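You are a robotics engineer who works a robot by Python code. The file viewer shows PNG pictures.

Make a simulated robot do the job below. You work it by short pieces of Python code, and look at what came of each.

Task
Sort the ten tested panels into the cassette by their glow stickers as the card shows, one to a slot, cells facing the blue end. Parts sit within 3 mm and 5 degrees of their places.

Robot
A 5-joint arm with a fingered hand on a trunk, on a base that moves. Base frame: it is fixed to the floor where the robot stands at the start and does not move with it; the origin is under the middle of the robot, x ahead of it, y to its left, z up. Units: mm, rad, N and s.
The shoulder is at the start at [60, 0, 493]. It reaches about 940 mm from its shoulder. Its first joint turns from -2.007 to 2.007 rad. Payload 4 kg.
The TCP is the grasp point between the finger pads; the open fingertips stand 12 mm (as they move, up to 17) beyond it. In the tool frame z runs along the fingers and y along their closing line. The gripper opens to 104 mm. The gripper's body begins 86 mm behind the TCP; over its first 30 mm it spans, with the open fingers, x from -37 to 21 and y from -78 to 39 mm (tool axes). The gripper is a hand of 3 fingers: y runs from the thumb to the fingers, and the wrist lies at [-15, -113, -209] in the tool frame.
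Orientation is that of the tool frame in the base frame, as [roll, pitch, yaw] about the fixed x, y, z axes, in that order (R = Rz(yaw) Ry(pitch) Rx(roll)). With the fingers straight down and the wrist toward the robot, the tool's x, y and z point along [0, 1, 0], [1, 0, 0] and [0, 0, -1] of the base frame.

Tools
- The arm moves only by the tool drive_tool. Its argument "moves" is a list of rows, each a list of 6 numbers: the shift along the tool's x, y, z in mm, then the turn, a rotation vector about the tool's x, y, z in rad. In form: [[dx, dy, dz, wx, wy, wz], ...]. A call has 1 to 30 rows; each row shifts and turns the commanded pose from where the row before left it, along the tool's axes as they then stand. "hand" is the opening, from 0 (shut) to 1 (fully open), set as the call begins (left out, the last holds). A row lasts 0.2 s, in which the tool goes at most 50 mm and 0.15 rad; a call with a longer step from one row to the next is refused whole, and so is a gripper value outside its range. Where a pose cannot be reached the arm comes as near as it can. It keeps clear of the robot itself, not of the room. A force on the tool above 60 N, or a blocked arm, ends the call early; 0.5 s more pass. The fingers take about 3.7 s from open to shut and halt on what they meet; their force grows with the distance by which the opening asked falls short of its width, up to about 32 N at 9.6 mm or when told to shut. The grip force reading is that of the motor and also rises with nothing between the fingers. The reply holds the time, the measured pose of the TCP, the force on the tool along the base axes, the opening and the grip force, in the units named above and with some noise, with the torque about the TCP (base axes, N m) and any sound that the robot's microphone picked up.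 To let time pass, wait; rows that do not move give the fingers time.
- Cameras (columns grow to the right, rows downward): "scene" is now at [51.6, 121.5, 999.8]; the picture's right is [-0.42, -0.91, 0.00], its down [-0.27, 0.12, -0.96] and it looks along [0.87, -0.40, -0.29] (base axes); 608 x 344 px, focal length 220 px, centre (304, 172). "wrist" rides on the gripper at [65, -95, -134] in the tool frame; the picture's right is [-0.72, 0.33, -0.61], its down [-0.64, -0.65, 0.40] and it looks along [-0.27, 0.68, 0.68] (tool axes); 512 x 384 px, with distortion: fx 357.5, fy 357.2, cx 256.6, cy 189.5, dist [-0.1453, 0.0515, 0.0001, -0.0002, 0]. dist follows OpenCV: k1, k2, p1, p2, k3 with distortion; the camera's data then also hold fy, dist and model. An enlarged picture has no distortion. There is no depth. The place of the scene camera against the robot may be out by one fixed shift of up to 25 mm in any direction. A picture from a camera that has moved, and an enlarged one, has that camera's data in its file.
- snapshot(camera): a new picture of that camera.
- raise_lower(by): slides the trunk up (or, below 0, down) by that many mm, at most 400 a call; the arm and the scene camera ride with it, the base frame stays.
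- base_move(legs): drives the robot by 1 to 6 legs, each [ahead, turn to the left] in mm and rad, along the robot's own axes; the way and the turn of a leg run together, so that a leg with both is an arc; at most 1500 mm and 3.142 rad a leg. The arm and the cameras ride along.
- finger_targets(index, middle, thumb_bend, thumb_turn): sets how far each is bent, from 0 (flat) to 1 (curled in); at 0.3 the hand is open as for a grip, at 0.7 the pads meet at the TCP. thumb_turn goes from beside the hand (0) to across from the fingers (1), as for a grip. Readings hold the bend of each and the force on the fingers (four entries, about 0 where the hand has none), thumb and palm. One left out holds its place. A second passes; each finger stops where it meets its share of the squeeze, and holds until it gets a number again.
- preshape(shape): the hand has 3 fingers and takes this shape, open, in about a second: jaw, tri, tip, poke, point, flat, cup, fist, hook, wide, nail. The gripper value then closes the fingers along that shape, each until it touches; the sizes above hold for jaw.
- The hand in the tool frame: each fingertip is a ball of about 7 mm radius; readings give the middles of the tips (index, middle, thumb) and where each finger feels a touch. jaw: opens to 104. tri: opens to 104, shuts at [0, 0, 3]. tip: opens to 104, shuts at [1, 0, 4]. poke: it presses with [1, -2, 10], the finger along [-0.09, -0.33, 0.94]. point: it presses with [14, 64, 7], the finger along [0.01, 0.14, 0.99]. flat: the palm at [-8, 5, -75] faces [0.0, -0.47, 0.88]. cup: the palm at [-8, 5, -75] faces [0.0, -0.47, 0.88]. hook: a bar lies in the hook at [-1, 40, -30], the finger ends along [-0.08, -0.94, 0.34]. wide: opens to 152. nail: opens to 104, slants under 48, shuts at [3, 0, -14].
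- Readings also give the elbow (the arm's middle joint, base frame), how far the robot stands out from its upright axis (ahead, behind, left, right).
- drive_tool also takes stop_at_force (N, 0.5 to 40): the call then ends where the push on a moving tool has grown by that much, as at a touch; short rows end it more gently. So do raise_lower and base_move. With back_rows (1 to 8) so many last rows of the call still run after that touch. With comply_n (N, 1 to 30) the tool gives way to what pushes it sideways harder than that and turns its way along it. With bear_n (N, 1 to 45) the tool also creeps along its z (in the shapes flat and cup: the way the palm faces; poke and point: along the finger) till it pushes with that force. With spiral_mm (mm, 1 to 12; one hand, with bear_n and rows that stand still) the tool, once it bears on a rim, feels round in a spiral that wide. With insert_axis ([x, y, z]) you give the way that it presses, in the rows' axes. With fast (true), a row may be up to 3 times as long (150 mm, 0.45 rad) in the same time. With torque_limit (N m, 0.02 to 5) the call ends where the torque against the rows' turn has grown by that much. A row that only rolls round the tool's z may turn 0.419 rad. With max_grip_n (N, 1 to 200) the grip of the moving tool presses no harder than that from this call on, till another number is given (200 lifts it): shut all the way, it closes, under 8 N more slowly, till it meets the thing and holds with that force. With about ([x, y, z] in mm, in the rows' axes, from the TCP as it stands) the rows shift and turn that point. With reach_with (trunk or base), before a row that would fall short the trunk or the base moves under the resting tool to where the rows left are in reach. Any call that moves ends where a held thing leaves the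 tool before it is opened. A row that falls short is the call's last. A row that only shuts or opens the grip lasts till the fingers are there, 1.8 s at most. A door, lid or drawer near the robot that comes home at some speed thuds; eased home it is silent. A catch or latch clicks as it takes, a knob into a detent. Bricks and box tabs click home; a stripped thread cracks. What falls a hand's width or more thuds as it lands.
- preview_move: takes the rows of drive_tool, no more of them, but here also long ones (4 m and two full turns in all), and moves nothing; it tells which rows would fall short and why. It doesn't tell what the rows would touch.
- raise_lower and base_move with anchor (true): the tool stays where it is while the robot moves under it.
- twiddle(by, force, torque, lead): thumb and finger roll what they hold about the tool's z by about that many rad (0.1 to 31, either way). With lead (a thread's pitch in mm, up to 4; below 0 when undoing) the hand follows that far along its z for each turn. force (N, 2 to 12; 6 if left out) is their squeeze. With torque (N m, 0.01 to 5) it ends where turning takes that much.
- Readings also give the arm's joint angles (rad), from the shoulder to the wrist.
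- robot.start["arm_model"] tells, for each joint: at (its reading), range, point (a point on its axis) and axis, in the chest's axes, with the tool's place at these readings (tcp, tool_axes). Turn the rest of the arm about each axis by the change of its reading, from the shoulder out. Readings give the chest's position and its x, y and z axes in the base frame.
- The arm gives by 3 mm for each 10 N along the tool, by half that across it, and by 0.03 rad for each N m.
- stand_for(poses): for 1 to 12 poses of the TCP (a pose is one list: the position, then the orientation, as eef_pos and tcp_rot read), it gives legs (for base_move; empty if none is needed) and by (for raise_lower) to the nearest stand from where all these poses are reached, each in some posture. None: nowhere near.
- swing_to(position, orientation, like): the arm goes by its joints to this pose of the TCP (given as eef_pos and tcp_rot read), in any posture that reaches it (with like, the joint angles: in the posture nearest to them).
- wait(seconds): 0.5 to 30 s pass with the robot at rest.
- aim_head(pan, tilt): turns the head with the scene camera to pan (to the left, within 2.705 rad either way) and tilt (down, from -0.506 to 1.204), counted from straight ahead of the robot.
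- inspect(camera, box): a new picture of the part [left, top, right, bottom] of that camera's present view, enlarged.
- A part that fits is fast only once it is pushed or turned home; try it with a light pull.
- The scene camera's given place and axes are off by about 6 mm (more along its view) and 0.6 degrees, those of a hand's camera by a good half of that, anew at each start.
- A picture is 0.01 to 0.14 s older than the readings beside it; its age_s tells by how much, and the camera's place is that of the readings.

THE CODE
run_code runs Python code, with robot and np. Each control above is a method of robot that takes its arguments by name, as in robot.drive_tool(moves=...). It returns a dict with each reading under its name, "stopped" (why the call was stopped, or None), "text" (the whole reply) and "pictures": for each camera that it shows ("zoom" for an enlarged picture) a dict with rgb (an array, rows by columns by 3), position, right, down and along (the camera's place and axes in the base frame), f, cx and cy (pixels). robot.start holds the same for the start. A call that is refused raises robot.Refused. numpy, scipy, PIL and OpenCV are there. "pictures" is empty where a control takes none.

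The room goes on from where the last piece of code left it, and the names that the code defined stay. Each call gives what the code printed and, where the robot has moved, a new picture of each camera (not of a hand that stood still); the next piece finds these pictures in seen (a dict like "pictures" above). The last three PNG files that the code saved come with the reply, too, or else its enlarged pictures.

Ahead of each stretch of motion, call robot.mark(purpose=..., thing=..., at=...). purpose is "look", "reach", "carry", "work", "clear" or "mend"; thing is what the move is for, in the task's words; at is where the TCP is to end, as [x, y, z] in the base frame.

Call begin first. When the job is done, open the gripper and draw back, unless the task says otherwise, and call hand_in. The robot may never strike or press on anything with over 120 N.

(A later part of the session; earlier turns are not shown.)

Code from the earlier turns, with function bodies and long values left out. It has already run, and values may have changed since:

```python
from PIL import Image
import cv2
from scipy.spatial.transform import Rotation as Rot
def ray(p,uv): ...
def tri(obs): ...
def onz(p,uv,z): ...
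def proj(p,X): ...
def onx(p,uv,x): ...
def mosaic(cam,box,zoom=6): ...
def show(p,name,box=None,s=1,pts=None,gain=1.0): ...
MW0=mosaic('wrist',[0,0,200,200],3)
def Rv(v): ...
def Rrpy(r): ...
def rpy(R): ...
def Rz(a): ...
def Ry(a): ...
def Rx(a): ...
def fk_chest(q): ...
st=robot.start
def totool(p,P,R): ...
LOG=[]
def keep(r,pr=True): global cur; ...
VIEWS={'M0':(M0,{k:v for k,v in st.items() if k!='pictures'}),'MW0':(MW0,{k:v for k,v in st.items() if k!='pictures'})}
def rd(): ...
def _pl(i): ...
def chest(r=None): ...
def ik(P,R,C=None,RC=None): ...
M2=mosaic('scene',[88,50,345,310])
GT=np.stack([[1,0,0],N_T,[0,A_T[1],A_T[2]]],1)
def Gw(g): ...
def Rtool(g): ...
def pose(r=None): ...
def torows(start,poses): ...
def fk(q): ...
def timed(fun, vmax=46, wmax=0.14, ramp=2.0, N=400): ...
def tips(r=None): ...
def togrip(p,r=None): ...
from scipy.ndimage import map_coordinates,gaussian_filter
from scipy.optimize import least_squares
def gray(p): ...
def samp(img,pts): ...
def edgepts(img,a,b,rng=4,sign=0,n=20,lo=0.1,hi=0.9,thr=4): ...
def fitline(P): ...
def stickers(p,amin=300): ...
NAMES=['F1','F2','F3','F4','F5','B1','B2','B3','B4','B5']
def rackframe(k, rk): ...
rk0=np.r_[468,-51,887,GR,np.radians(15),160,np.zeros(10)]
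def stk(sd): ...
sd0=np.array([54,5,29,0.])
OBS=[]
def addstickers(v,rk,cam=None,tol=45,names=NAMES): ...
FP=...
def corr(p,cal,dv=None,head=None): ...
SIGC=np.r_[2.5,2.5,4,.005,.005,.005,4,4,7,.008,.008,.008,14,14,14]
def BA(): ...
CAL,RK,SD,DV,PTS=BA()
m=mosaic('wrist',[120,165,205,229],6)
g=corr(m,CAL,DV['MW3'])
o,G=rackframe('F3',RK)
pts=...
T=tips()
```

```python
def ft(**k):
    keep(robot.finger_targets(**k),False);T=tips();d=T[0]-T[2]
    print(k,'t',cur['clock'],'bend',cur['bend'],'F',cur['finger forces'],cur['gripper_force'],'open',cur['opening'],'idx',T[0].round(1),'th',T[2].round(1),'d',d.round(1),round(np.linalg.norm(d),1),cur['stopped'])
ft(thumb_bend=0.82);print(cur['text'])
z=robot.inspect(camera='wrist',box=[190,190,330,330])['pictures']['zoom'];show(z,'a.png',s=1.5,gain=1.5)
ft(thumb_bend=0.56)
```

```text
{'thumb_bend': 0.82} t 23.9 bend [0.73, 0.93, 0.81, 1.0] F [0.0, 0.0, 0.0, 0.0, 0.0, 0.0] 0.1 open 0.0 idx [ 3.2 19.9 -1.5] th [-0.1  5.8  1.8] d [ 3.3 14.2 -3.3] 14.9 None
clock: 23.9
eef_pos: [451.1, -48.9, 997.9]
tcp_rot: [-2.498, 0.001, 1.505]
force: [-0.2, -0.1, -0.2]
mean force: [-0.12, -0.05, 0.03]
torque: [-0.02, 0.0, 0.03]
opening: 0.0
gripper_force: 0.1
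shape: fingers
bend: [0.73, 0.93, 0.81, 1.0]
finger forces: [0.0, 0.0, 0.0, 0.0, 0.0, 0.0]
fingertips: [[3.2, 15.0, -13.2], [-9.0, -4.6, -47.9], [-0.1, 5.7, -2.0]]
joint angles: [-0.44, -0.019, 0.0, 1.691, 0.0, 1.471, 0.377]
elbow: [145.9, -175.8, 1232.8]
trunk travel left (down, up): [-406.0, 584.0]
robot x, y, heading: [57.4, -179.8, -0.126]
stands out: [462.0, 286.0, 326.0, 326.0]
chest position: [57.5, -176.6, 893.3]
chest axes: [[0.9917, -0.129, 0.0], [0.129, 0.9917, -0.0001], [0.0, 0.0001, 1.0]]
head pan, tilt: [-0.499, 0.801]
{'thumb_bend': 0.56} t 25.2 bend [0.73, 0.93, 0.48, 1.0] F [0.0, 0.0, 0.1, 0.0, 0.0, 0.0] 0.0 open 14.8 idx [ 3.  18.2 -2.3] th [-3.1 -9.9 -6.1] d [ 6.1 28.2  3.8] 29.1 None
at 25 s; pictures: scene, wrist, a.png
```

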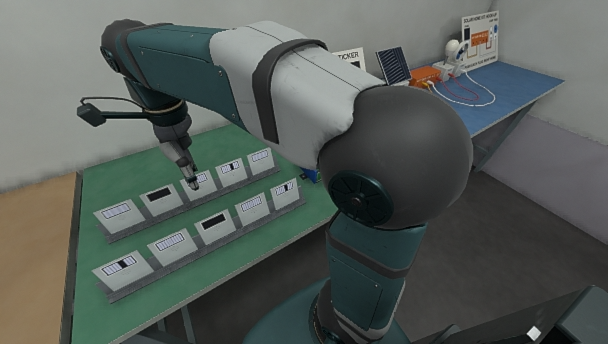

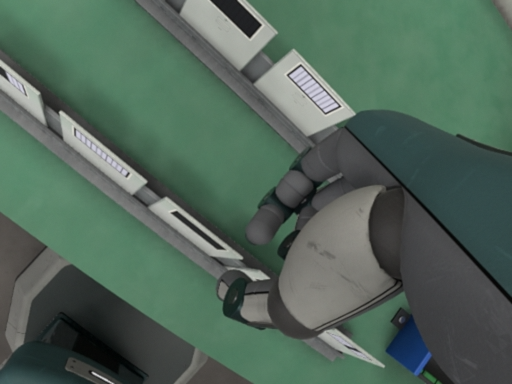

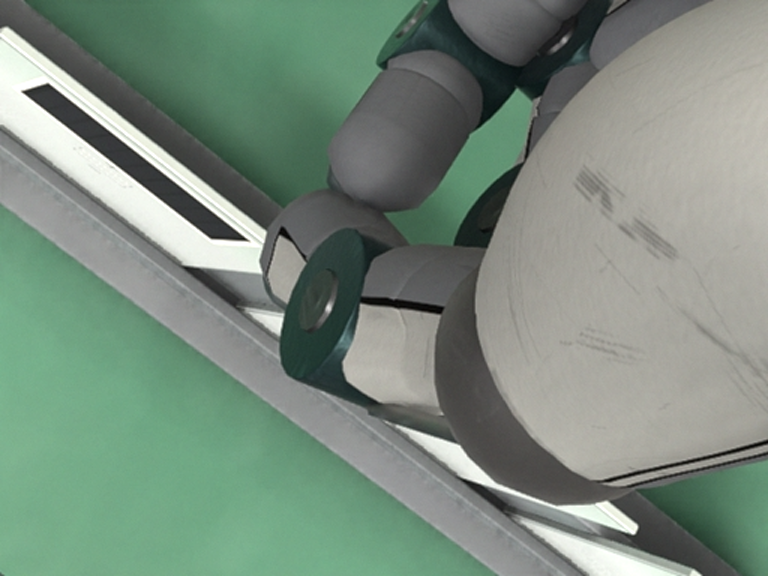

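```python
from scipy.interpolate import PchipInterpolator
def gp(r=None):
    P,R=pose(r);return P,R@GT
def gyaw(G): return np.arctan2(G[1,1]-G[0,0],G[0,1]+G[1,0])
def tcp_for(X,g,pt): return np.array(X)-Gw(g)@np.array(pt)
def state(tag=''):
    P,G=gp();T=tips();d=T[0]-T[2]
    print(tag,'t',cur['clock'],'P',P,'yaw %.1f'%np.degrees(gyaw(G)),'a',np.degrees(G[:2,2]).round(2),'F',cur.get('mean force',cur['force']),'ff',cur['finger forces'],cur['gripper_force'],'idx',T[0].round(1),'th',T[2].round(1),'d',d.round(1),'chestz',cur['chest position'][2],cur['stopped'] or '',[l for l in cur['text'].split('\n') if any(w in l for w in ('sound','touch','short','heard','left the'))])
def smoothpath(W,r=25):
    # W: rows of x,y,z,yaw; corners rounded with quadratic blends
    W=[np.array(w,float) for w in W];rs=r if hasattr(r,'__len__') else [r]*(len(W)-2);pts=[W[0]]
    for i in range(1,len(W)-1):
        a,b,c=W[i-1],W[i],W[i+1];la=np.linalg.norm((b-a)[:3]);lc=np.linalg.norm((c-b)[:3])
        p0=b+(a-b)*min(rs[i-1]/la,0.5 if i>1 else 0.95);p2=b+(c-b)*min(rs[i-1]/lc,0.5 if i<len(W)-2 else 0.95)
        pts+=[(1-s)**2*p0+2*s*(1-s)*b+s*s*p2 for s in np.linspace(0,1,12)]
    pts.append(W[-1]);pts=np.array(pts)
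    d=np.r_[0,np.cumsum(np.linalg.norm(np.diff(pts,axis=0)*[1,1,1,100],axis=1)+1e-9)];d/=d[-1]
    def f(s):
        v=np.array([np.interp(s,d,pts[:,j]) for j in range(4)]);return v[:3],Rtool(v[3])
    return f
def go(W,r=25,vmax=46,ramp=2.0,still=0,dry=False,level=True,**kw):
    P,G=gp();g0=gyaw(G)
    ps=timed(smoothpath([np.r_[P,g0]]+list(W),r),vmax=vmax,ramp=ramp)
    mg=min(ik(*p)[2] for p in ps)
    rows=torows(pose() if level else (P,Rtool(g0)),ps)+[[0.]*6]*still
    assert mg>0.03 and len(rows)<=30,(mg,len(rows))
    pv=robot.preview_move(moves=rows)['text']
    if dry or not pv.startswith('every row'):
        print(len(rows),mg,pv);assert dry;return
    keep(robot.drive_tool(moves=rows,**kw),False)
    state('err %s'%(pose()[0]-ps[-1][0]).round(1))
def rackpt(k,u,z,t=0):
    o,_=rackframe(k,RK);G=Gw(RK[3]);X=o+G[:,1]*u+G[:,0]*t;X[2]=o[2]+z;return X
GH=RK[3]-np.radians(10)
IDX=np.array([3.1,17,-4.4])
tgt=tcp_for(rackpt('F3',15,22),GH,IDX)
robot.mark(purpose='reach',thing='no glow panel, front row',at=tcp_for(rackpt('F3',-4,-11),GH,IDX).tolist())
go([np.r_[tgt,GH]],vmax=14,hand=0.07)
ft(thumb_bend=0.52)
MW4=mosaic('wrist',[0,0,450,384],3);VIEWS['MW4']=(MW4,rd())
g=corr(MW4,CAL)
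pts=np.vstack([proj(g,(lambda o,G:o+np.vstack([stk(SD),[[39.8,0,0],[-39.8,0,0]]])@G.T)(*rackframe(k,RK))) for k in ['F2','F3','F4','F5','B3','B4']])
show(MW4,'a.png',pts=pts)
```

```text
err [ 1.9 -3.   1.4] t 27.7 P [447.1 -56.3 901.2] yaw -13.3 a [-0.17 -0.02] F [-0.7, 0.5, -0.8] ff [0.0, 0.1, 0.0, 0.0, 0.1, 0.1] 0.1 idx [ 4.3 17.1 -3.9] th [  2.7   0.3 -18.5] d [ 1.6 16.8 14.6] chestz 893.3  []
{'thumb_bend': 0.52} t 28.9 bend [0.74, 0.93, 0.52, 1.0] F [0.0, 0.0, 0.0, 0.0, 0.0, 0.0] 0.0 open 20.6 idx [ 4.3 17.1 -3.9] th [ -2.9 -16.1 -14.4] d [ 7.2 33.2 10.5] 35.5 None
at 29 s; pictures: scene, wrist, a.png
```

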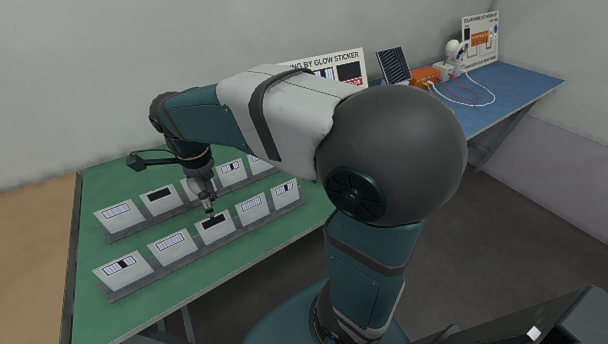

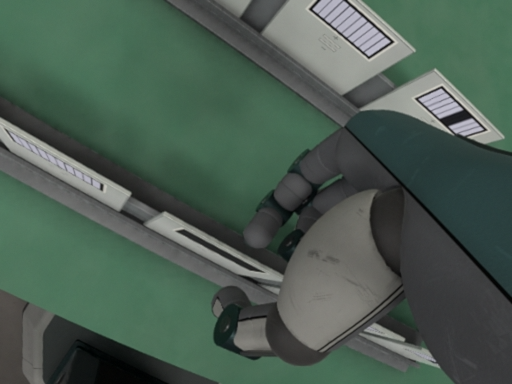

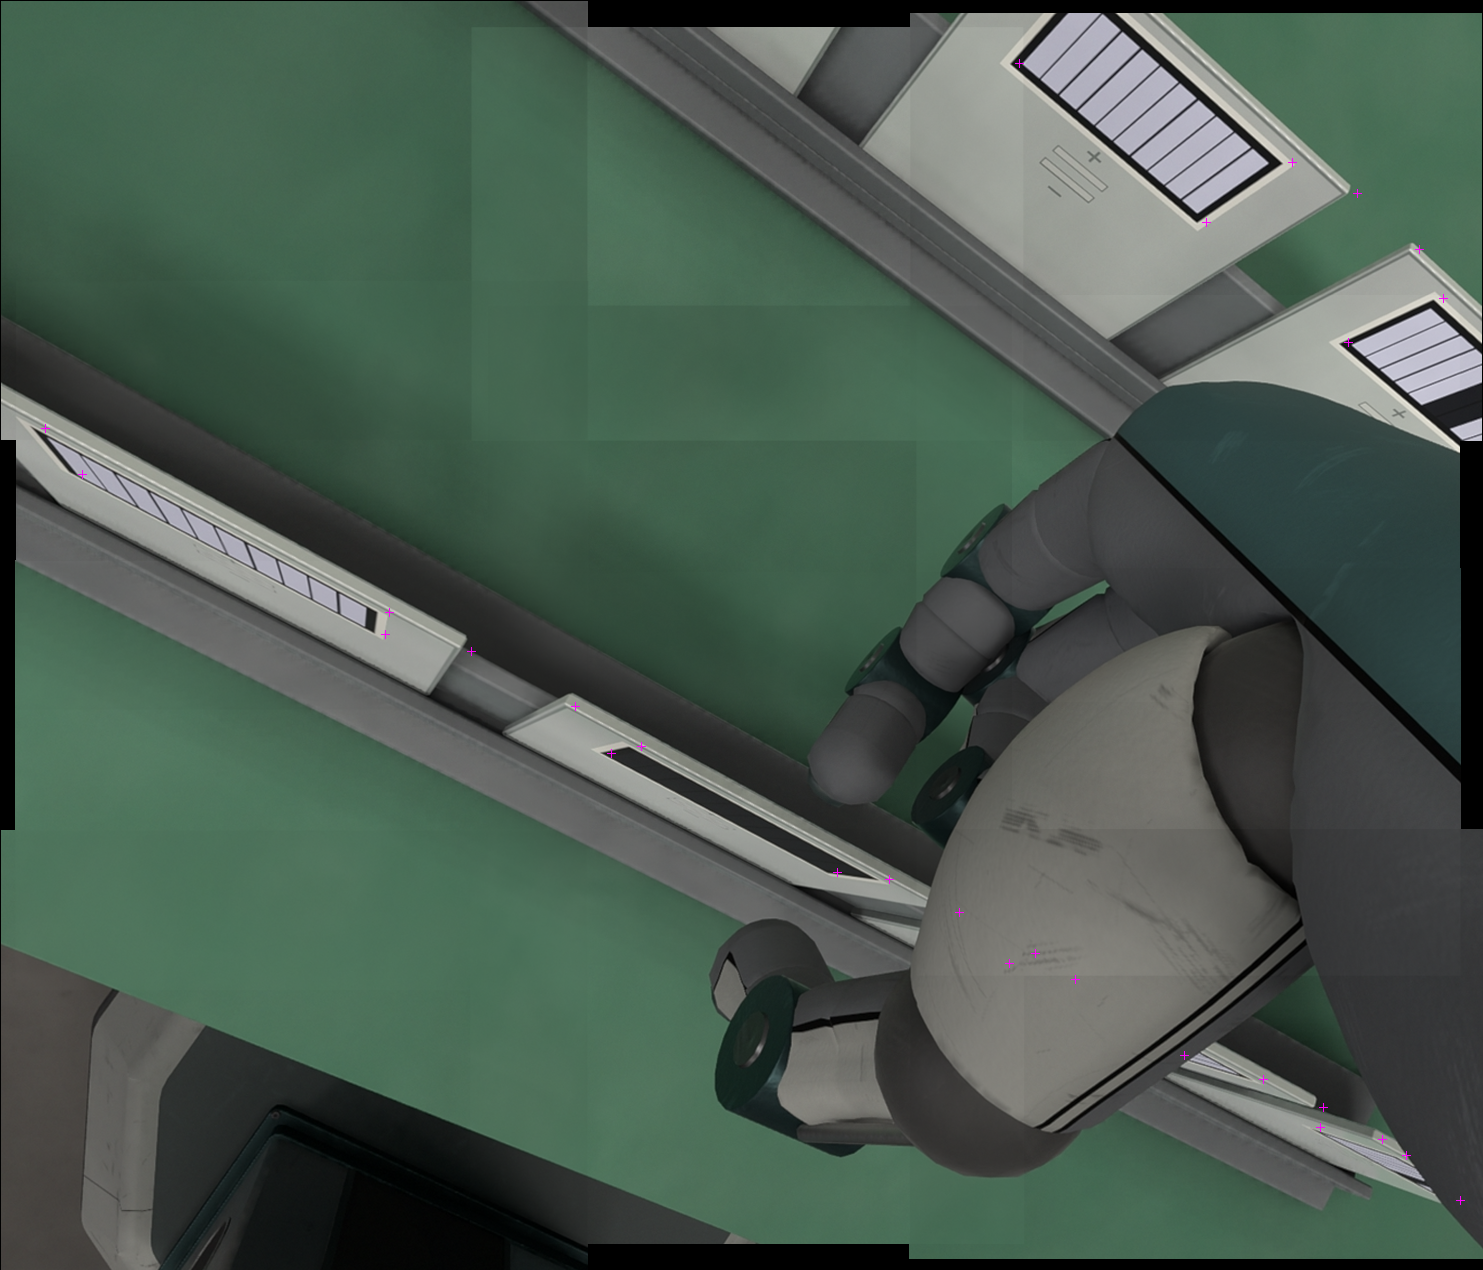

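```python
for k,j,uv in [('F2',1,(463,644)),('F3',0,(567,700)),('B3',1,(1347,193)),('B4',0,(1411,250)),('F4',1,(1314,1107))]: OBS.append(('pc','MW4',(k,j),np.array(uv,float)))
for k,j,uv in [('B3',3,(1010,64)),('B3',2,(1197,223)),('B3',1,(1283,163)),('B4',0,(1434,299)),('B4',3,(1339,343)),('F2',0,(36,427)),('F2',1,(378,612)),('F2',2,(375,634)),('F3',0,(632,746)),('F3',3,(601,752)),('F3',1,(879,880))]: OBS.append(('sc','MW4',(k,j),np.array(uv,float)))
for k,j,uv in [('B2',1,(865,116)),('B2',2,(828,161)),('F2',0,(276,429)),('F2',1,(461,576)),('F2',2,(451,590)),('F3',0,(599,687)),('F3',3,(585,695)),('F3',1,(757,809))]: OBS.append(('sc','MW3',(k,j),np.array(uv,float)))
OBS.append(('tip','MW4',2,np.array([768.,975])))
SIGV=np.r_[.4,.4,.4,.001,.001,.001]
def BA(verb=True):
    vs=sorted({o[1] for o in OBS}|{v for d in FP.values() for v in d});fp=list(FP)
    X0=np.array([tri([(VIEWS[v][0],uv) for v,uv in FP[n].items()])[0] for n in fp])
    x0=np.r_[np.zeros(15),rk0,sd0,np.zeros(6*len(vs)),X0.ravel()]
    def un(x): return x[:15],x[15:31],x[31:35],x[35:35+6*len(vs)].reshape(-1,6),x[35+6*len(vs):].reshape(-1,3)
    def res(x,det=False):
        cal,rk,sd,dv,X=un(x)
        cams={v:corr(VIEWS[v][0],cal,d,VIEWS[v][1]['robot x, y, heading'][2]) for v,d in zip(vs,dv)}
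        fr={k:rackframe(k,rk) for k in NAMES}
        r=[cal/SIGC,(dv/SIGV).ravel(),rk[6:]/0.15,[(rk[4]-np.radians(15))/0.003]];D=[]
        for ty,v,k,uv in OBS:
            if ty=='stk': o,G=fr[k];e=(proj(cams[v],o+stk(sd)@G.T)-uv).ravel();s=0.6
            elif ty=='sc': o,G=fr[k[0]];e=(proj(cams[v],o+G@stk(sd)[k[1]])-uv).ravel();s=1.0
            elif ty=='pc': o,G=fr[k[0]];e=(proj(cams[v],o+G@[39.8 if k[1]==0 else -39.8,0.6,0])-uv).ravel();s=2.0
            elif ty=='tip': P,R=pose(VIEWS[v][1]);e=(proj(cams[v],P+R@VIEWS[v][1]['fingertips'][k])-uv).ravel();s=7
            r.append(e/s);D.append((ty,v,k,e))
        for n,Xi in zip(fp,X):
            for v,uv in FP[n].items():
                e=(proj(cams[v],Xi)-uv).ravel();r.append(e/1.0);D.append(('fp',v,n,e))
        return D if det else np.concatenate(r)
    s=least_squares(res,x0,x_scale='jac',loss='soft_l1',f_scale=2)
    sg=np.sqrt(np.diag(np.linalg.pinv(s.jac.T@s.jac,rcond=1e-18)))
    cal,rk,sd,dv,X=un(s.x)
    print('cost',s.cost,len(s.fun));print('cal',cal,'\n  +-',sg[:15]);print('rk',rk[:3],np.degrees(rk[3:5]),rk[5],'+-',sg[15:18]);print('sd',sd)
    for n,Xi in zip(fp,X): print(n,Xi.round(1),end='; ')
    print()
    for d in res(s.x,True):
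        if np.abs(d[3]).max()>3: print(d)
    return cal,rk,sd,dict(zip(vs,dv)),dict(zip(fp,X))
CAL,RK,SD,DV,PTS=BA()
for v in DV: print(v,DV[v][:3],DV[v][3:]*1000)
for L in [st]+LOG:
    C,RC=chest(L);p,R=fk_chest(L['joint angles']);P,Rm=pose(L)
    print(L['clock'],(P-(C+RC@p)).round(1),(Rot.from_matrix(Rm@(RC@R).T).as_rotvec()*1000).round(1))
P,G=gp();print(Gw(RK[3]).T@(P+G@tips()[0]-rackframe('F3',RK)[0]))
```

```text
cost 68.04652880004807 572
cal [  3.464  -2.536   4.644  -0.006  -0.     -0.001   0.852   3.074   1.553   0.003   0.008  -0.009 -16.064   0.355  -3.188] 
  +- [0.743 0.828 1.553 0.002 0.001 0.001 3.863 1.261 1.394 0.001 0.001 0.001 2.225 3.622 2.102]
rk [446.886 -53.478 882.472] [-3.247 15.012] 160.0667239464845 +- [0.661 0.945 1.504]
sd [52.542  4.233 28.103  0.046]
screw [ 490.5 -355.9  803. ]; dsBR [ 670.7 -644.5  945.5]; ngBR [ 662.  -779.7  944.7]; ngBL [ 670.2 -663.2  945.2]; cTR [ 722.7 -806.9 1061.8]; cTL [ 765.3 -389.5 1061.5]; goT [ 436.8 -526.7  839.6]; goB [ 436.2 -528.4  804.3]; lTL [ 442.2 -373.5  843.9]; FR [ 428.7 -683.7  842.9]; 
('tip', 'MW3', 0, array([ 8.897, -2.229]))
('pc', 'MW4', ('F2', 1), array([-0.658,  3.522]))
('pc', 'MW4', ('F3', 0), array([-1.27 ,  3.099]))
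('sc', 'MW3', ('F3', 0), array([6.603, 1.566]))
('tip', 'MW4', 2, array([11.03,  2.84]))
M0 [ 0.305  0.579 -0.075] [-0.026  0.127  0.408]
M1 [-0.119  0.457 -0.023] [0.696 0.044 0.495]
M2 [-0.196 -0.641  0.107] [-0.373 -0.007 -0.353]
M3 [-0.099 -0.369 -0.01 ] [-0.646  0.1   -0.525]
MW0 [0.429 0.038 0.046] [ 0.696 -0.381 -0.02 ]
MW1 [ 0.005 -0.009  0.018] [ 0.013 -0.207 -0.309]
MW3 [-0.033  0.058 -0.477] [0.365 0.719 0.33 ]
MW4 [-0.06  -0.539  0.593] [-0.684 -0.864  0.536]
0.0 [ 1.   0.1 -1.1] [0.2 1.7 0.4]
5.3 [ 1.4 -0.5  0.2] [-2.5  0.6  0.4]
6.7 [-0.4  0.7 -1.6] [-1.7  0.9 -1.6]
14.1 [-0.6 -2.1 -1.2] [ 3.6  1.4 -1. ]
15.0 [-0.5 -2.  -1.1] [ 3.6  1.4 -0.7]
19.2 [ 0.  -0.3 -1.3] [-0.7 -3.4  0.7]
20.5 [-0.4 -0.3 -1.5] [-0.7 -3.3  0.7]
21.6 [-0.4 -0.3 -1.5] [-0.7 -3.3  0.7]
22.9 [-0.4 -0.3 -1.5] [-0.7 -3.3  0.7]
23.9 [-0.4 -0.3 -1.5] [-0.7 -3.3  0.7]
25.2 [-0.4 -0.3 -1.5] [-0.7 -3.3  0.7]
27.7 [-0.  -2.2 -0.7] [ 0.7 -0.2 -3.3]
28.9 [ 0.1 -2.1 -0.7] [ 0.7 -0.2 -2.3]
[ -1.446  17.955 -22.577]
at 29 s; pictures: none, as the robot has not moved
```

```python
def inrack(k):
    P,G=gp();T=tips();return [(Gw(RK[3]).T@(P+G@T[i]-rackframe(k,RK)[0])).round(1) for i in (0,2)]
IDX=tips()[0]
W=[np.r_[tcp_for(rackpt('F3',15,-11),GH,IDX),GH],np.r_[tcp_for(rackpt('F3',-2,-12),GH,IDX),GH]]
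go(W,r=8,vmax=8,stop_at_force=3)
print(inrack('F3'))
def wz(name='a.png',box=[140,170,340,320],s=1.5,gain=1.3):
    z=robot.inspect(camera='wrist',box=box)['pictures']['zoom'];z['cam']='wrist';show(z,name,s=s,gain=gain);return z
def sz(X,name='b.png',s=1.5,gain=1.3):
    p=dict(seen['scene']);p['cam']='scene';u,v=proj(corr(p,CAL),X)[0]
    l=int(np.clip(u-50,0,608-101));t=int(np.clip(v-28,0,344-57))
    z=robot.inspect(camera='scene',box=[l,t,l+101,t+57])['pictures']['zoom'];z['cam']='scene';show(z,name,s=s,gain=gain);return z
wz();sz(rackpt('F3',-10,-25));
```

```text
err [-0.7  1.2  0.2] t 31.6 P [426.6 -52.4 866.8] yaw -13.2 a [-0.17 -0.02] F [0.9, 0.2, -0.7] ff [0.3, 0.1, 0.1, 0.1, 0.0, 0.1] 0.0 idx [ 4.3 17.1 -3.9] th [ -5.7 -23.  -17.5] d [10.  40.1 13.6] chestz 893.3  ['touch: [[-0.8, 5.1, -6.8], -, -]']
[array([ 1.2, -2.7, 11.8]), array([ -1.7, -43.9,  -1.9])]
at 32 s; pictures: scene, wrist, a.png, b.png
```

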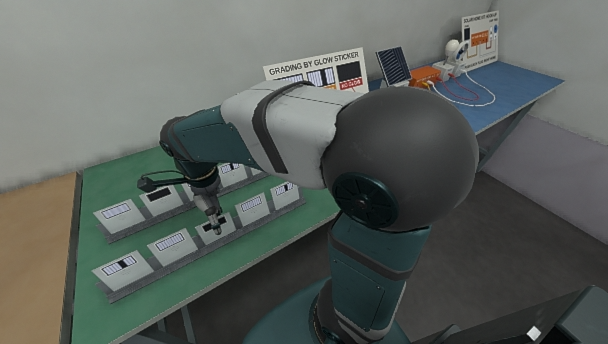

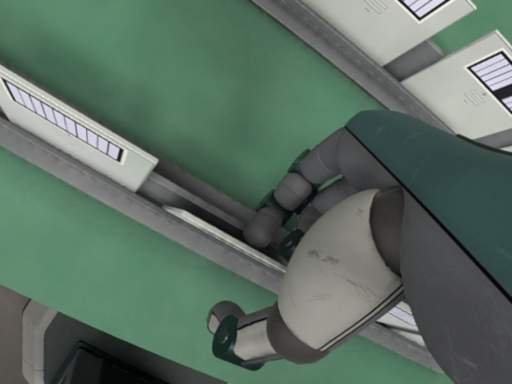

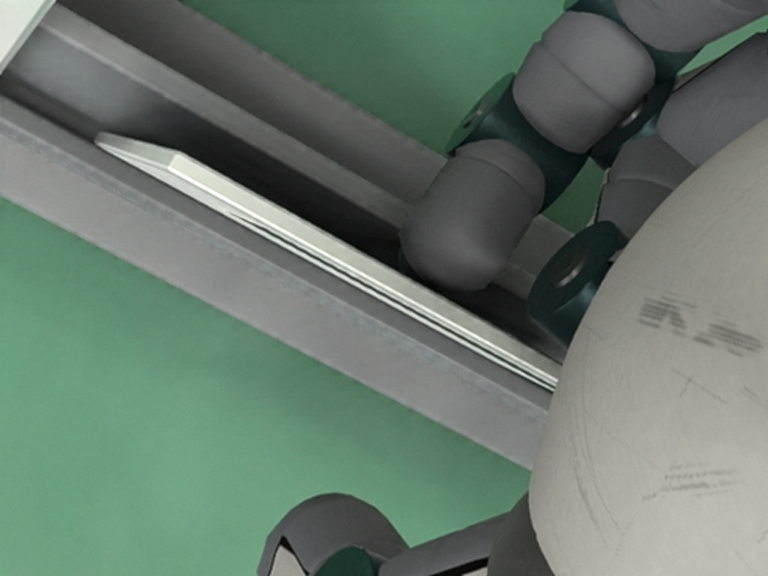

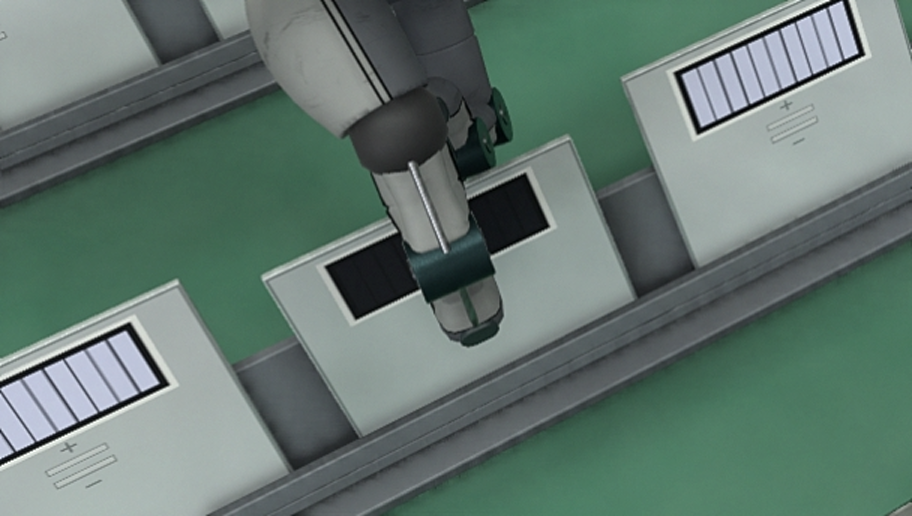

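```python
ft(thumb_bend=0.72);state()
keep(robot.wait(seconds=0.8),False);state();print(cur['bend'],cur.get('touch'))
print(inrack('F3'))
wz();sz(rackpt('F3',-10,-25));
```

```text
{'thumb_bend': 0.72} t 32.9 bend [0.74, 0.93, 0.72, 1.0] F [2.0, 0.4, 0.0, 0.1, 2.7, 0.0] 2.6 open 2.0 idx [ 2.9 17.  -3. ] th [ 0.   0.4 -1.4] d [ 2.9 16.6 -1.5] 16.9 None
 t 32.9 P [426.6 -52.4 867.2] yaw -13.2 a [-0.17 -0.02] F [0.49, 0.07, 0.03] ff [2.0, 0.4, 0.0, 0.1, 2.7, 0.0] 2.6 idx [ 2.9 17.  -3. ] th [ 0.   0.4 -1.4] d [ 2.9 16.6 -1.5] chestz 893.3  ['touch: [[-0.9, 7.0, -6.9], [-11.6, -0.1, -25.5], [0.7, 4.7, -5.9]]']
 t 33.6 P [426.6 -52.4 867.3] yaw -13.2 a [-0.17 -0.02] F [0.34, 0.74, 1.26] ff [1.7, 0.6, 0.0, 0.0, 2.4, 0.0] 2.5 idx [ 2.9 17.  -3. ] th [-0.3  1.6 -0.9] d [ 3.2 15.4 -2. ] chestz 893.3  ['touch: [[-0.9, 7.1, -7.2], [-10.8, -2.0, -24.4], [2.1, 4.6, -4.8]]']
[0.74, 0.93, 0.73, 1.0] [[-0.9, 7.1, -7.2], [-10.8, -2.0, -24.4], [2.1, 4.6, -4.8]]
[array([-0.2, -3.1, 12.3]), array([ -0.7, -18.8,  14.2])]
at 34 s; pictures: scene, wrist, a.png, b.png
```

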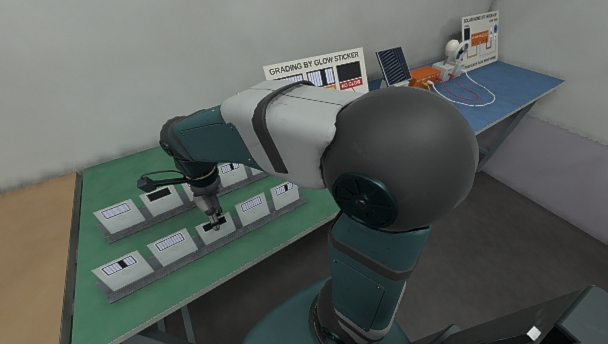

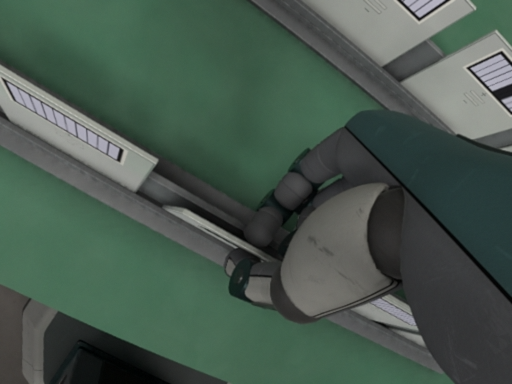

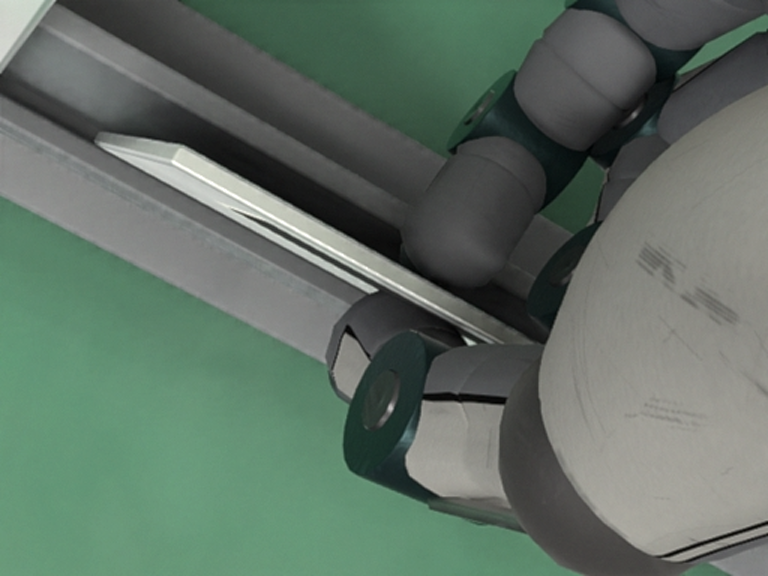

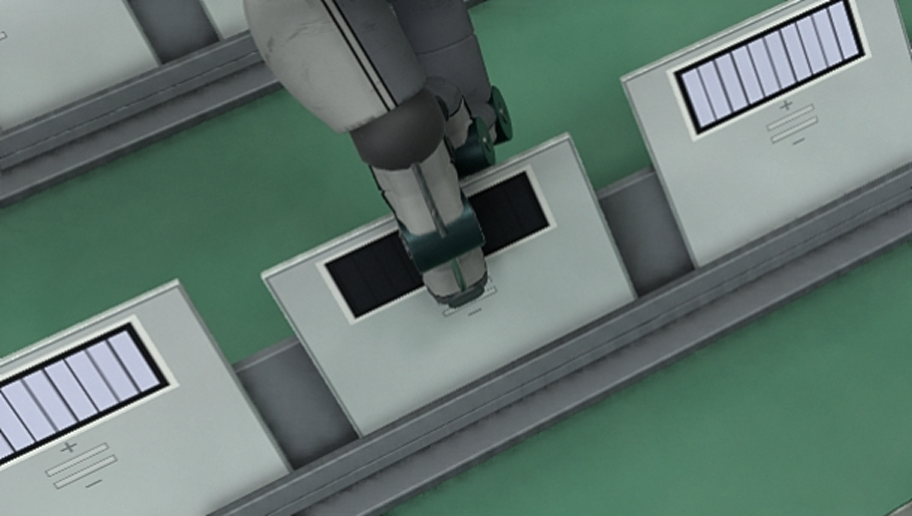

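```python
TH=2.6
def boxedges(th=None):
    lo=np.array([-40,0,0.]);hi=np.array([40,th or TH,80.]);E=[]
    for ax in range(3):
        j,k=[i for i in range(3) if i!=ax]
        for sj in (0,1):
            for sk in (0,1):
                a=lo.copy();a[j]=(lo,hi)[sj][j];a[k]=(lo,hi)[sk][k];b=a.copy();b[ax]=hi[ax]
                n1=np.zeros(3);n1[j]=2*sj-1;n2=np.zeros(3);n2[k]=2*sk-1;E.append((a,b,n1,n2))
    return E
def lum(p):
    if 'l' not in p: p['l']=gaussian_filter(p['rgb'].astype(float).min(2),0.8)
    return p['l']
def fitpanel(cams,o,G,prior=(3,3,3,.06,.06,.06),rngs=(14,8,4,3),skip=None,thr=3):
    # cams: corrected pictures, all in the frame of o,G; returns the fitted frame and the edge points
    o0,G0=o.copy(),G.copy();x=np.zeros(6)
    fr=lambda x:(o0+G0@x[:3]+G0@[0,0,13]-G0@Rv(x[3:])@[0,0,13],G0@Rv(x[3:]))
    for rng in rngs:
        o,G=fr(x);M=[]
        for ci,c in enumerate(cams):
            cp=G.T@(c['position']-o);img=lum(c);H,W=img.shape;ctr=proj(c,o+G@[0,TH/2,40])[0]
            for a,b,n1,n2 in boxedges():
                if ((cp-a)@n1)*((cp-a)@n2)>=0: continue
                L=np.linalg.norm(b-a);ua,ub=proj(c,[o+G@a,o+G@b]);ln=np.linalg.norm(ub-ua);d=(ub-ua)/ln;nr=np.array([-d[1],d[0]])
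                if nr@(ctr-ua)<0: nr=-nr
                for s in (np.linspace(0.04,0.96,int(np.clip(ln/8,8,30))) if L>10 else (0.35,0.5,0.65)):
                    X=a+(b-a)*s;u=proj(c,o+G@X)[0]
                    if not(5<u[0]<W-5 and 5<u[1]<H-5) or (skip and skip(c,X)): continue
                    ts=np.arange(-rng,rng+0.01,0.25);g=np.gradient(gaussian_filter(samp(img,u+ts[:,None]*nr),2),0.25);i=np.argmax(g)
                    if 0<i<len(ts)-1 and g[i]>thr: M.append((ci,X,u+nr*ts[i],nr))
        by=[[m for m in M if m[0]==ci] for ci in range(len(cams))]
        A=[(c,np.array([m[1] for m in b]),np.array([m[2] for m in b]),np.array([m[3] for m in b])) for c,b in zip(cams,by) if b]
        def res(x):
            o,G=fr(x);return np.concatenate([((proj(c,o+X@G.T)-U)*N).sum(1)/(1.0 if c['cam']=='wrist' else 2.0) for c,X,U,N in A]+[x/np.array(prior)])
        s=least_squares(res,x,loss='cauchy',f_scale=max(1,rng/4),x_scale=prior);x=s.x
    o,G=fr(x)
    return o,G,A,np.median(np.abs(s.fun))
def drawbox(c,o,G,name,s=1.5,A=None,gain=1.2,box=None,extra=()):
    im=c['rgb'];l=t=0
    if box is not None: l,t,r,b=[int(max(0,v)) for v in box];im=im[t:b,l:r]
    im=cv2.resize(np.clip(im*gain,0,255).astype(np.uint8),None,fx=s,fy=s,interpolation=cv2.INTER_CUBIC)
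    f=lambda u:tuple(int(v) for v in np.clip(np.round(((u-[l,t])*s-0.5)*16),-1e6,1e6))
    if o is not None:
        for a,b,n1,n2 in boxedges():
            cp=G.T@(c['position']-o)
            if (cp-a)@n1>0 or (cp-a)@n2>0:
                ua,ub=proj(c,[o+G@a,o+G@b]);cv2.line(im,f(ua),f(ub),(255,0,255),1,cv2.LINE_AA,4)
    for a,b in extra:
        ua,ub=proj(c,[a,b]);cv2.line(im,f(ua),f(ub),(0,255,255),1,cv2.LINE_AA,4)
    for cc,X,U,N in (A or []):
        if cc is c:
            for u in U: cv2.circle(im,f(u),24,(255,255,0),-1,cv2.LINE_AA,4)
    Image.fromarray(im).save(name)
def scenecam(X,w=101,h=57):
    p=robot.snapshot(camera='scene')['pictures']['scene'];p['cam']='scene';u,v=proj(corr(p,CAL),X)[0]
    l=int(np.clip(u-w/2,0,608-w));t=int(np.clip(v-h/2,0,344-h))
    return corr(mosaic('scene',[l,t,l+w,t+h]),CAL,(DV['M2']+DV['M3'])/2)
def wristcam(box=[140,170,340,320],zoom=4): return corr(mosaic('wrist',box,zoom),CAL)
def describe(o,G):
    P,Gh=gp();oh=Gh.T@(o-P);Ph=Gh.T@G;g=gyaw(G);Gl=Gw(g).T@G
    print('panel top',o.round(1),'yaw %.1f lean %.1f inplane %.1f'%(np.degrees(g),np.degrees(-Gl[1,2]),np.degrees(Gl[0,2])),'| in hand',oh.round(1),np.degrees(Rot.from_matrix(Ph).as_rotvec()).round(1))
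    return oh,Ph
o,G=rackframe('F3',RK);bot=o+G@[0,0,80];G=Rv(G[:,0]*np.radians(-9))@G;o=bot-G@[0,0,80]
cw_,cs_=wristcam(),scenecam(o+G@[0,0,40])
def skip1(c,X): return X[2]>72 or (X[2]<1 and (X[0]<12 if c['cam']=='wrist' else abs(X[0])<16)) or (c['cam']=='wrist' and X[0]<-20)
o,G,A,e=fitpanel([cw_,cs_],o,G,skip=skip1);print(e);describe(o,G);print('bottom',o+G@[0,0,80]-bot)
drawbox(cw_,o,G,'a.png',A=A);drawbox(cs_,o,G,'b.png',A=A)
```

```text
0.23571928680212728
panel top [435.  -53.2 885. ] yaw -3.1 lean 7.1 inplane 0.5 | in hand [  1.1   8.3 -17.7] [  7.   -0.  -10.2]
bottom [-1.048  0.376  0.403]
at 34 s; pictures: a.png, b.png
```

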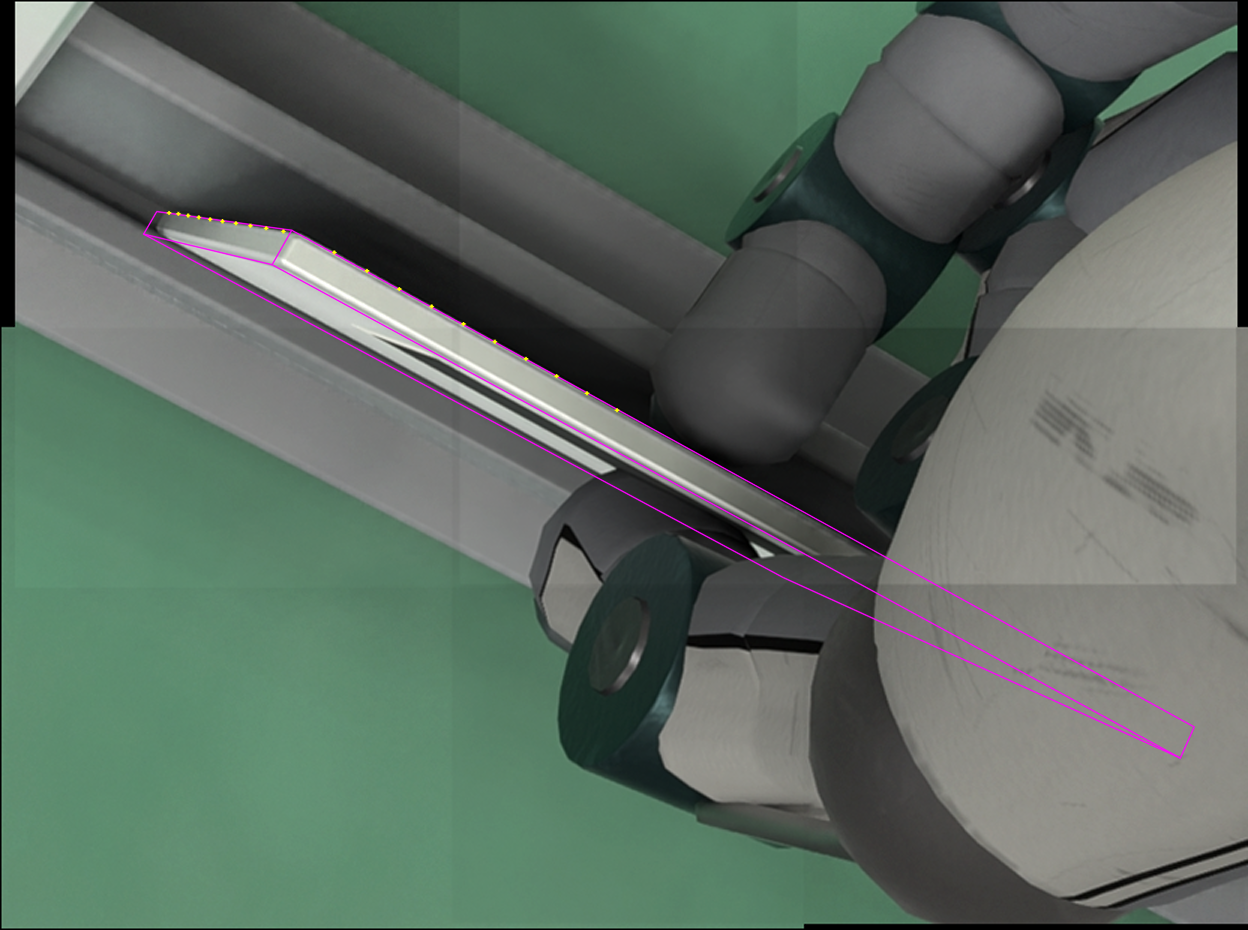

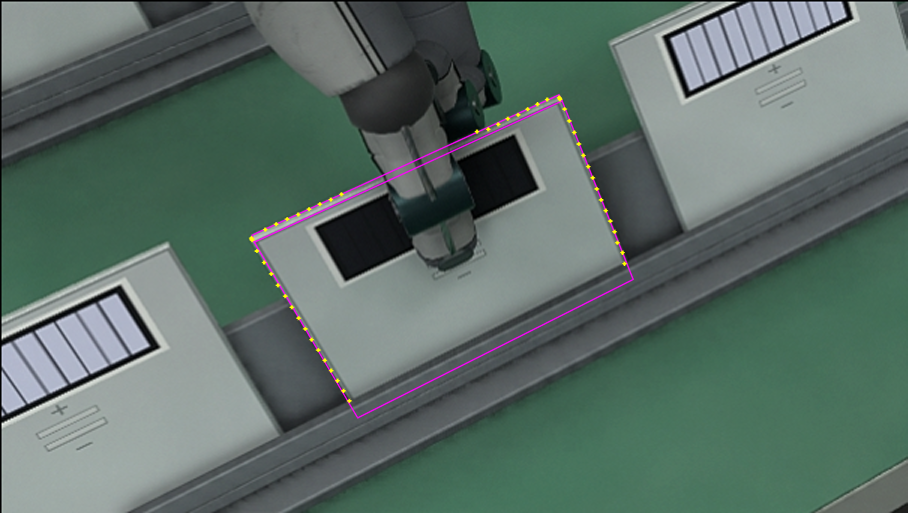

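```python
robot.mark(purpose='carry',thing='no glow panel to slot 10',at=[475,-670,868])
P,Gh=gp();U=Gw(RK[3])[:,1]
W=[np.r_[P-U*8.5+[0,0,3.5],GH],np.r_[P-U*8.5+[0,0,25],GH]]
go(W,r=1.5,vmax=5)
cw_=wristcam()
P2,Gh2=gp();G=Gw(RK[3]);o=P2+Gh2@[1.1,6.3,-17.7]
cs_=scenecam(o+G@[0,0,40])
def skip2(c,X): return (X[2]<1 and (X[0]<12 if c['cam']=='wrist' else abs(X[0])<16)) or (c['cam']=='wrist' and X[0]<-12)
o,G,A,e=fitpanel([cw_,cs_],o,G,skip=skip2,rngs=(25,14,8,4,3));print(e);describe(o,G)
drawbox(cw_,o,G,'a.png',A=A,s=1.2);drawbox(cs_,o,G,'b.png',A=A)
```

```text
err [  3.    1.1 -13.2] t 35.5 P [421.1 -50.8 879.1] yaw -12.8 a [0.27 0.11] F [5.2, -1.0, -1.7] ff [5.2, 0.1, 0.1, 0.0, 0.1, 0.0] 2.2 idx [ 3.3 22.4  4.1] th [-5.9  1.6 -1.2] d [ 9.2 20.7  5.2] chestz 893.3 stopped in row 6: the held thing left the tool; the commanded pose is now the measured one ['touch: [[-1.1, 15.7, -4.5], -, -]', 'stopped in row 6: the held thing left the tool; the commanded pose is now the measured one']
0.18836551605496527
panel top [428.4 -52.6 894.8] yaw -3.5 lean 2.0 inplane -0.3 | in hand [ -0.    7.6 -15.6] [ 2.3 -0.6 -9.3]
at 35 s; pictures: scene, wrist, a.png, b.png
```

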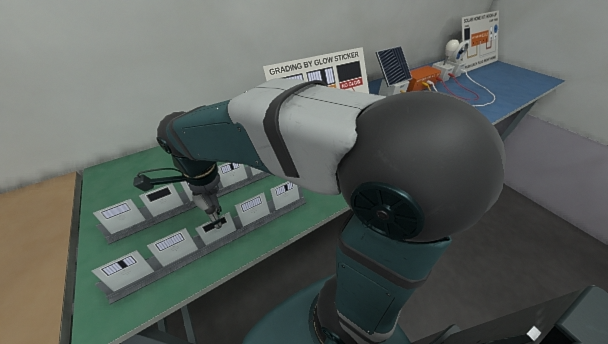

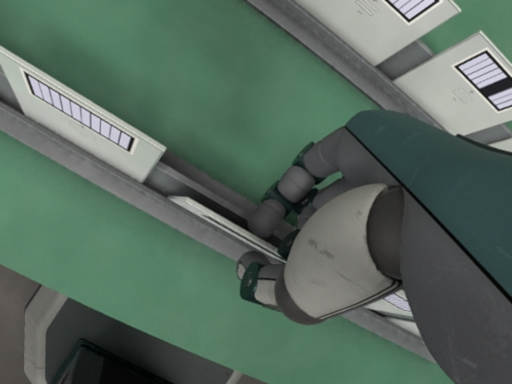

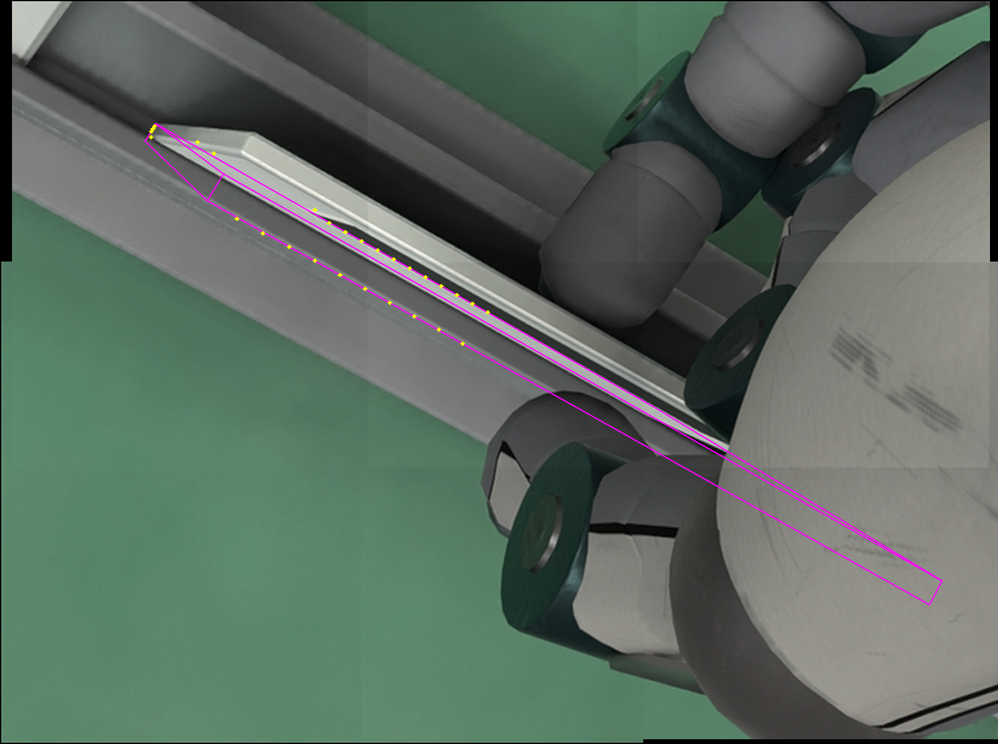

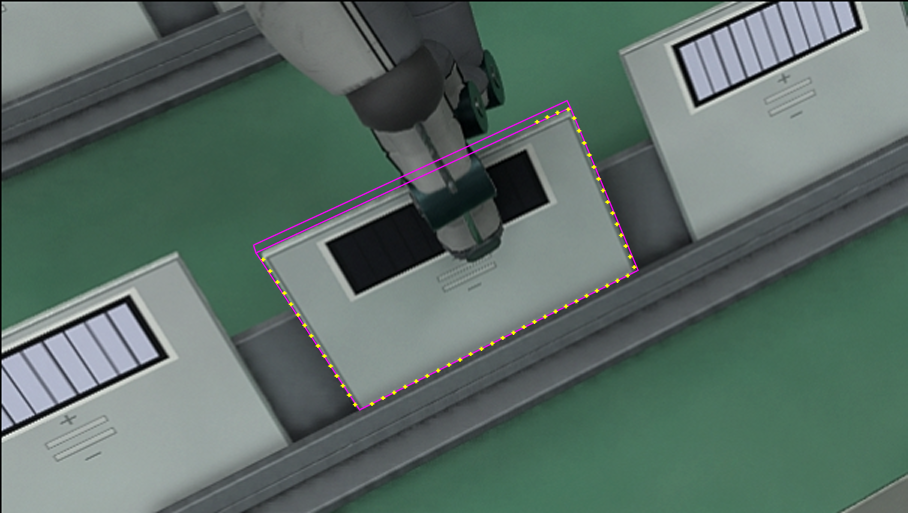

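```python
print(cur['bend'],inrack('F3'))
tgt=tcp_for(rackpt('F3',8,-6),GH,IDX)
robot.mark(purpose='mend',thing='no glow panel, front row',at=tgt.tolist())
ft(thumb_bend=0.6)
P,Gh=gp()
go([np.r_[P+U*14,GH],np.r_[tgt,GH]],r=4,vmax=6);print(cur['bend'])
print(inrack('F3'))
z1=wz();sz(rackpt('F3',-10,-25));
```

```text
[0.71, 0.93, 0.73, 1.0] [array([ 0.7, -3.3,  7.3]), array([ -4.9, -25.3,   2.2])]
{'thumb_bend': 0.6} t 36.6 bend [0.71, 0.93, 0.61, 1.0] F [5.0, 0.0, 0.0, 0.1, 0.0, 0.0] 2.5 open 25.1 idx [ 2.8 21.5  2.3] th [ -9.8 -14.5  -9.7] d [12.6 36.  11.9] 39.9 None
err [-2.2 -0.8  1. ] t 38.1 P [435.1 -55.  873.6] yaw -13.4 a [0.2  0.07] F [-0.2, 0.2, -0.3] ff [0.0, 0.1, 0.0, 0.0, 0.0, 0.0] 0.0 idx [ 3.4 17.3 -1.9] th [-10.5 -15.9  -9.8] d [13.9 33.2  7.9] chestz 893.3  []
[0.73, 0.93, 0.6, 1.0]
[array([-1.9,  5.9,  6.9]), array([ -9.7, -29.3,  -0.8])]
at 38 s; pictures: scene, wrist, a.png, b.png
```

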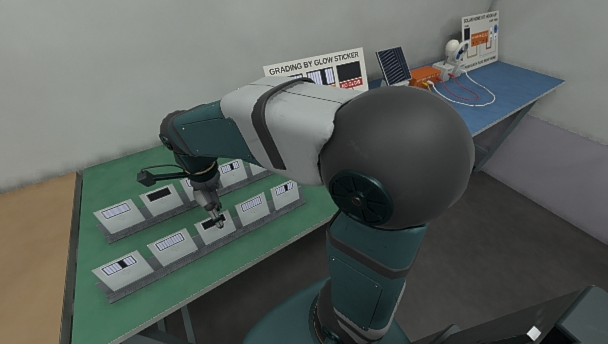

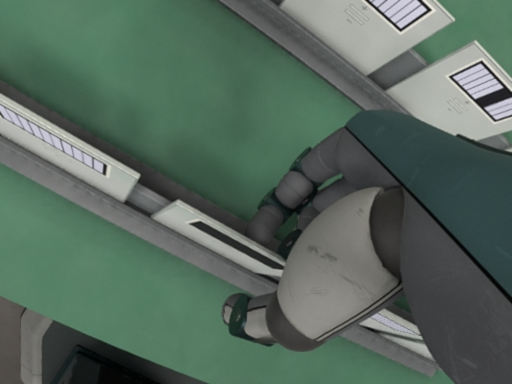

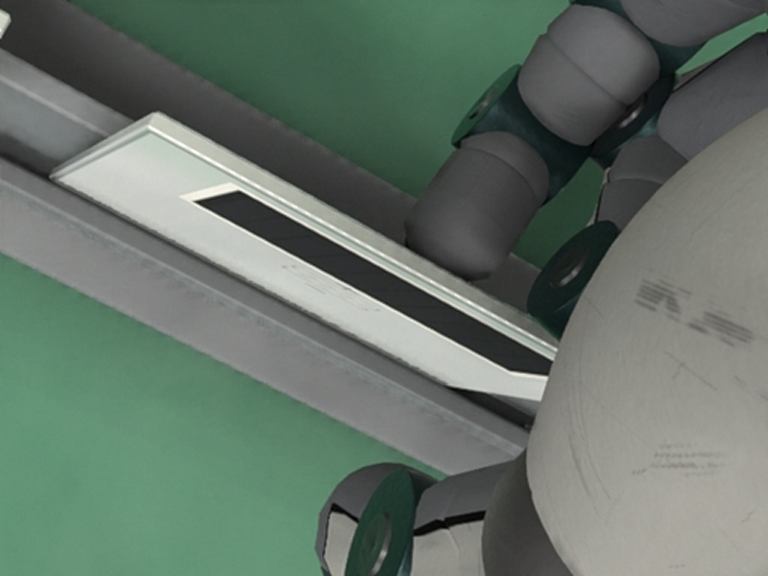

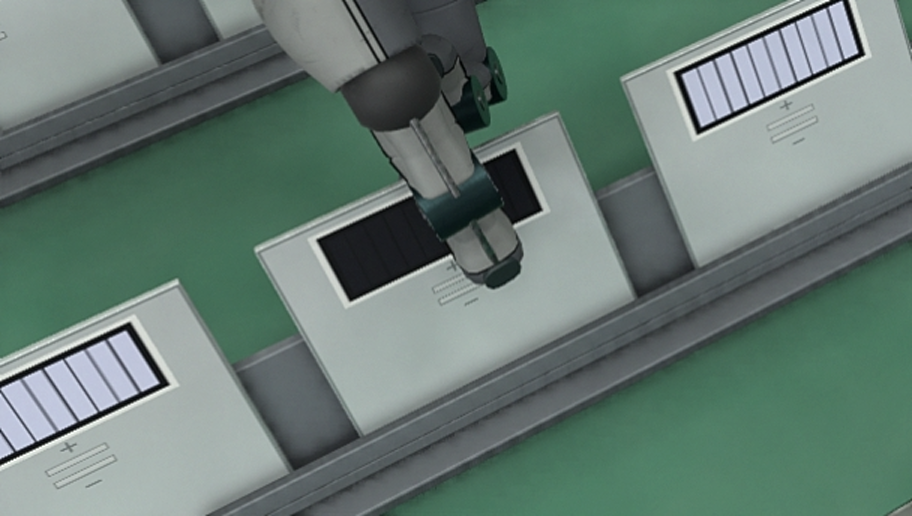

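```python
ft(thumb_bend=0.63,thumb_turn=0.97)
show(MW0,'a.png',box=[0,320,260,480],s=4,gain=1.5)
show(M2,'b.png',box=[1270,550,1470,810],s=4,gain=1.8)
```

```text
{'thumb_bend': 0.63, 'thumb_turn': 0.97} t 39.0 bend [0.73, 0.93, 0.63, 1.0] F [0.1, 0.0, 0.0, 0.0, 0.0, 0.1] 0.1 open 19.6 idx [ 3.4 17.3 -1.9] th [  2.9 -16.5  -8.9] d [ 0.5 33.8  7. ] 34.5 None
at 39 s; pictures: scene, wrist, a.png, b.png
```

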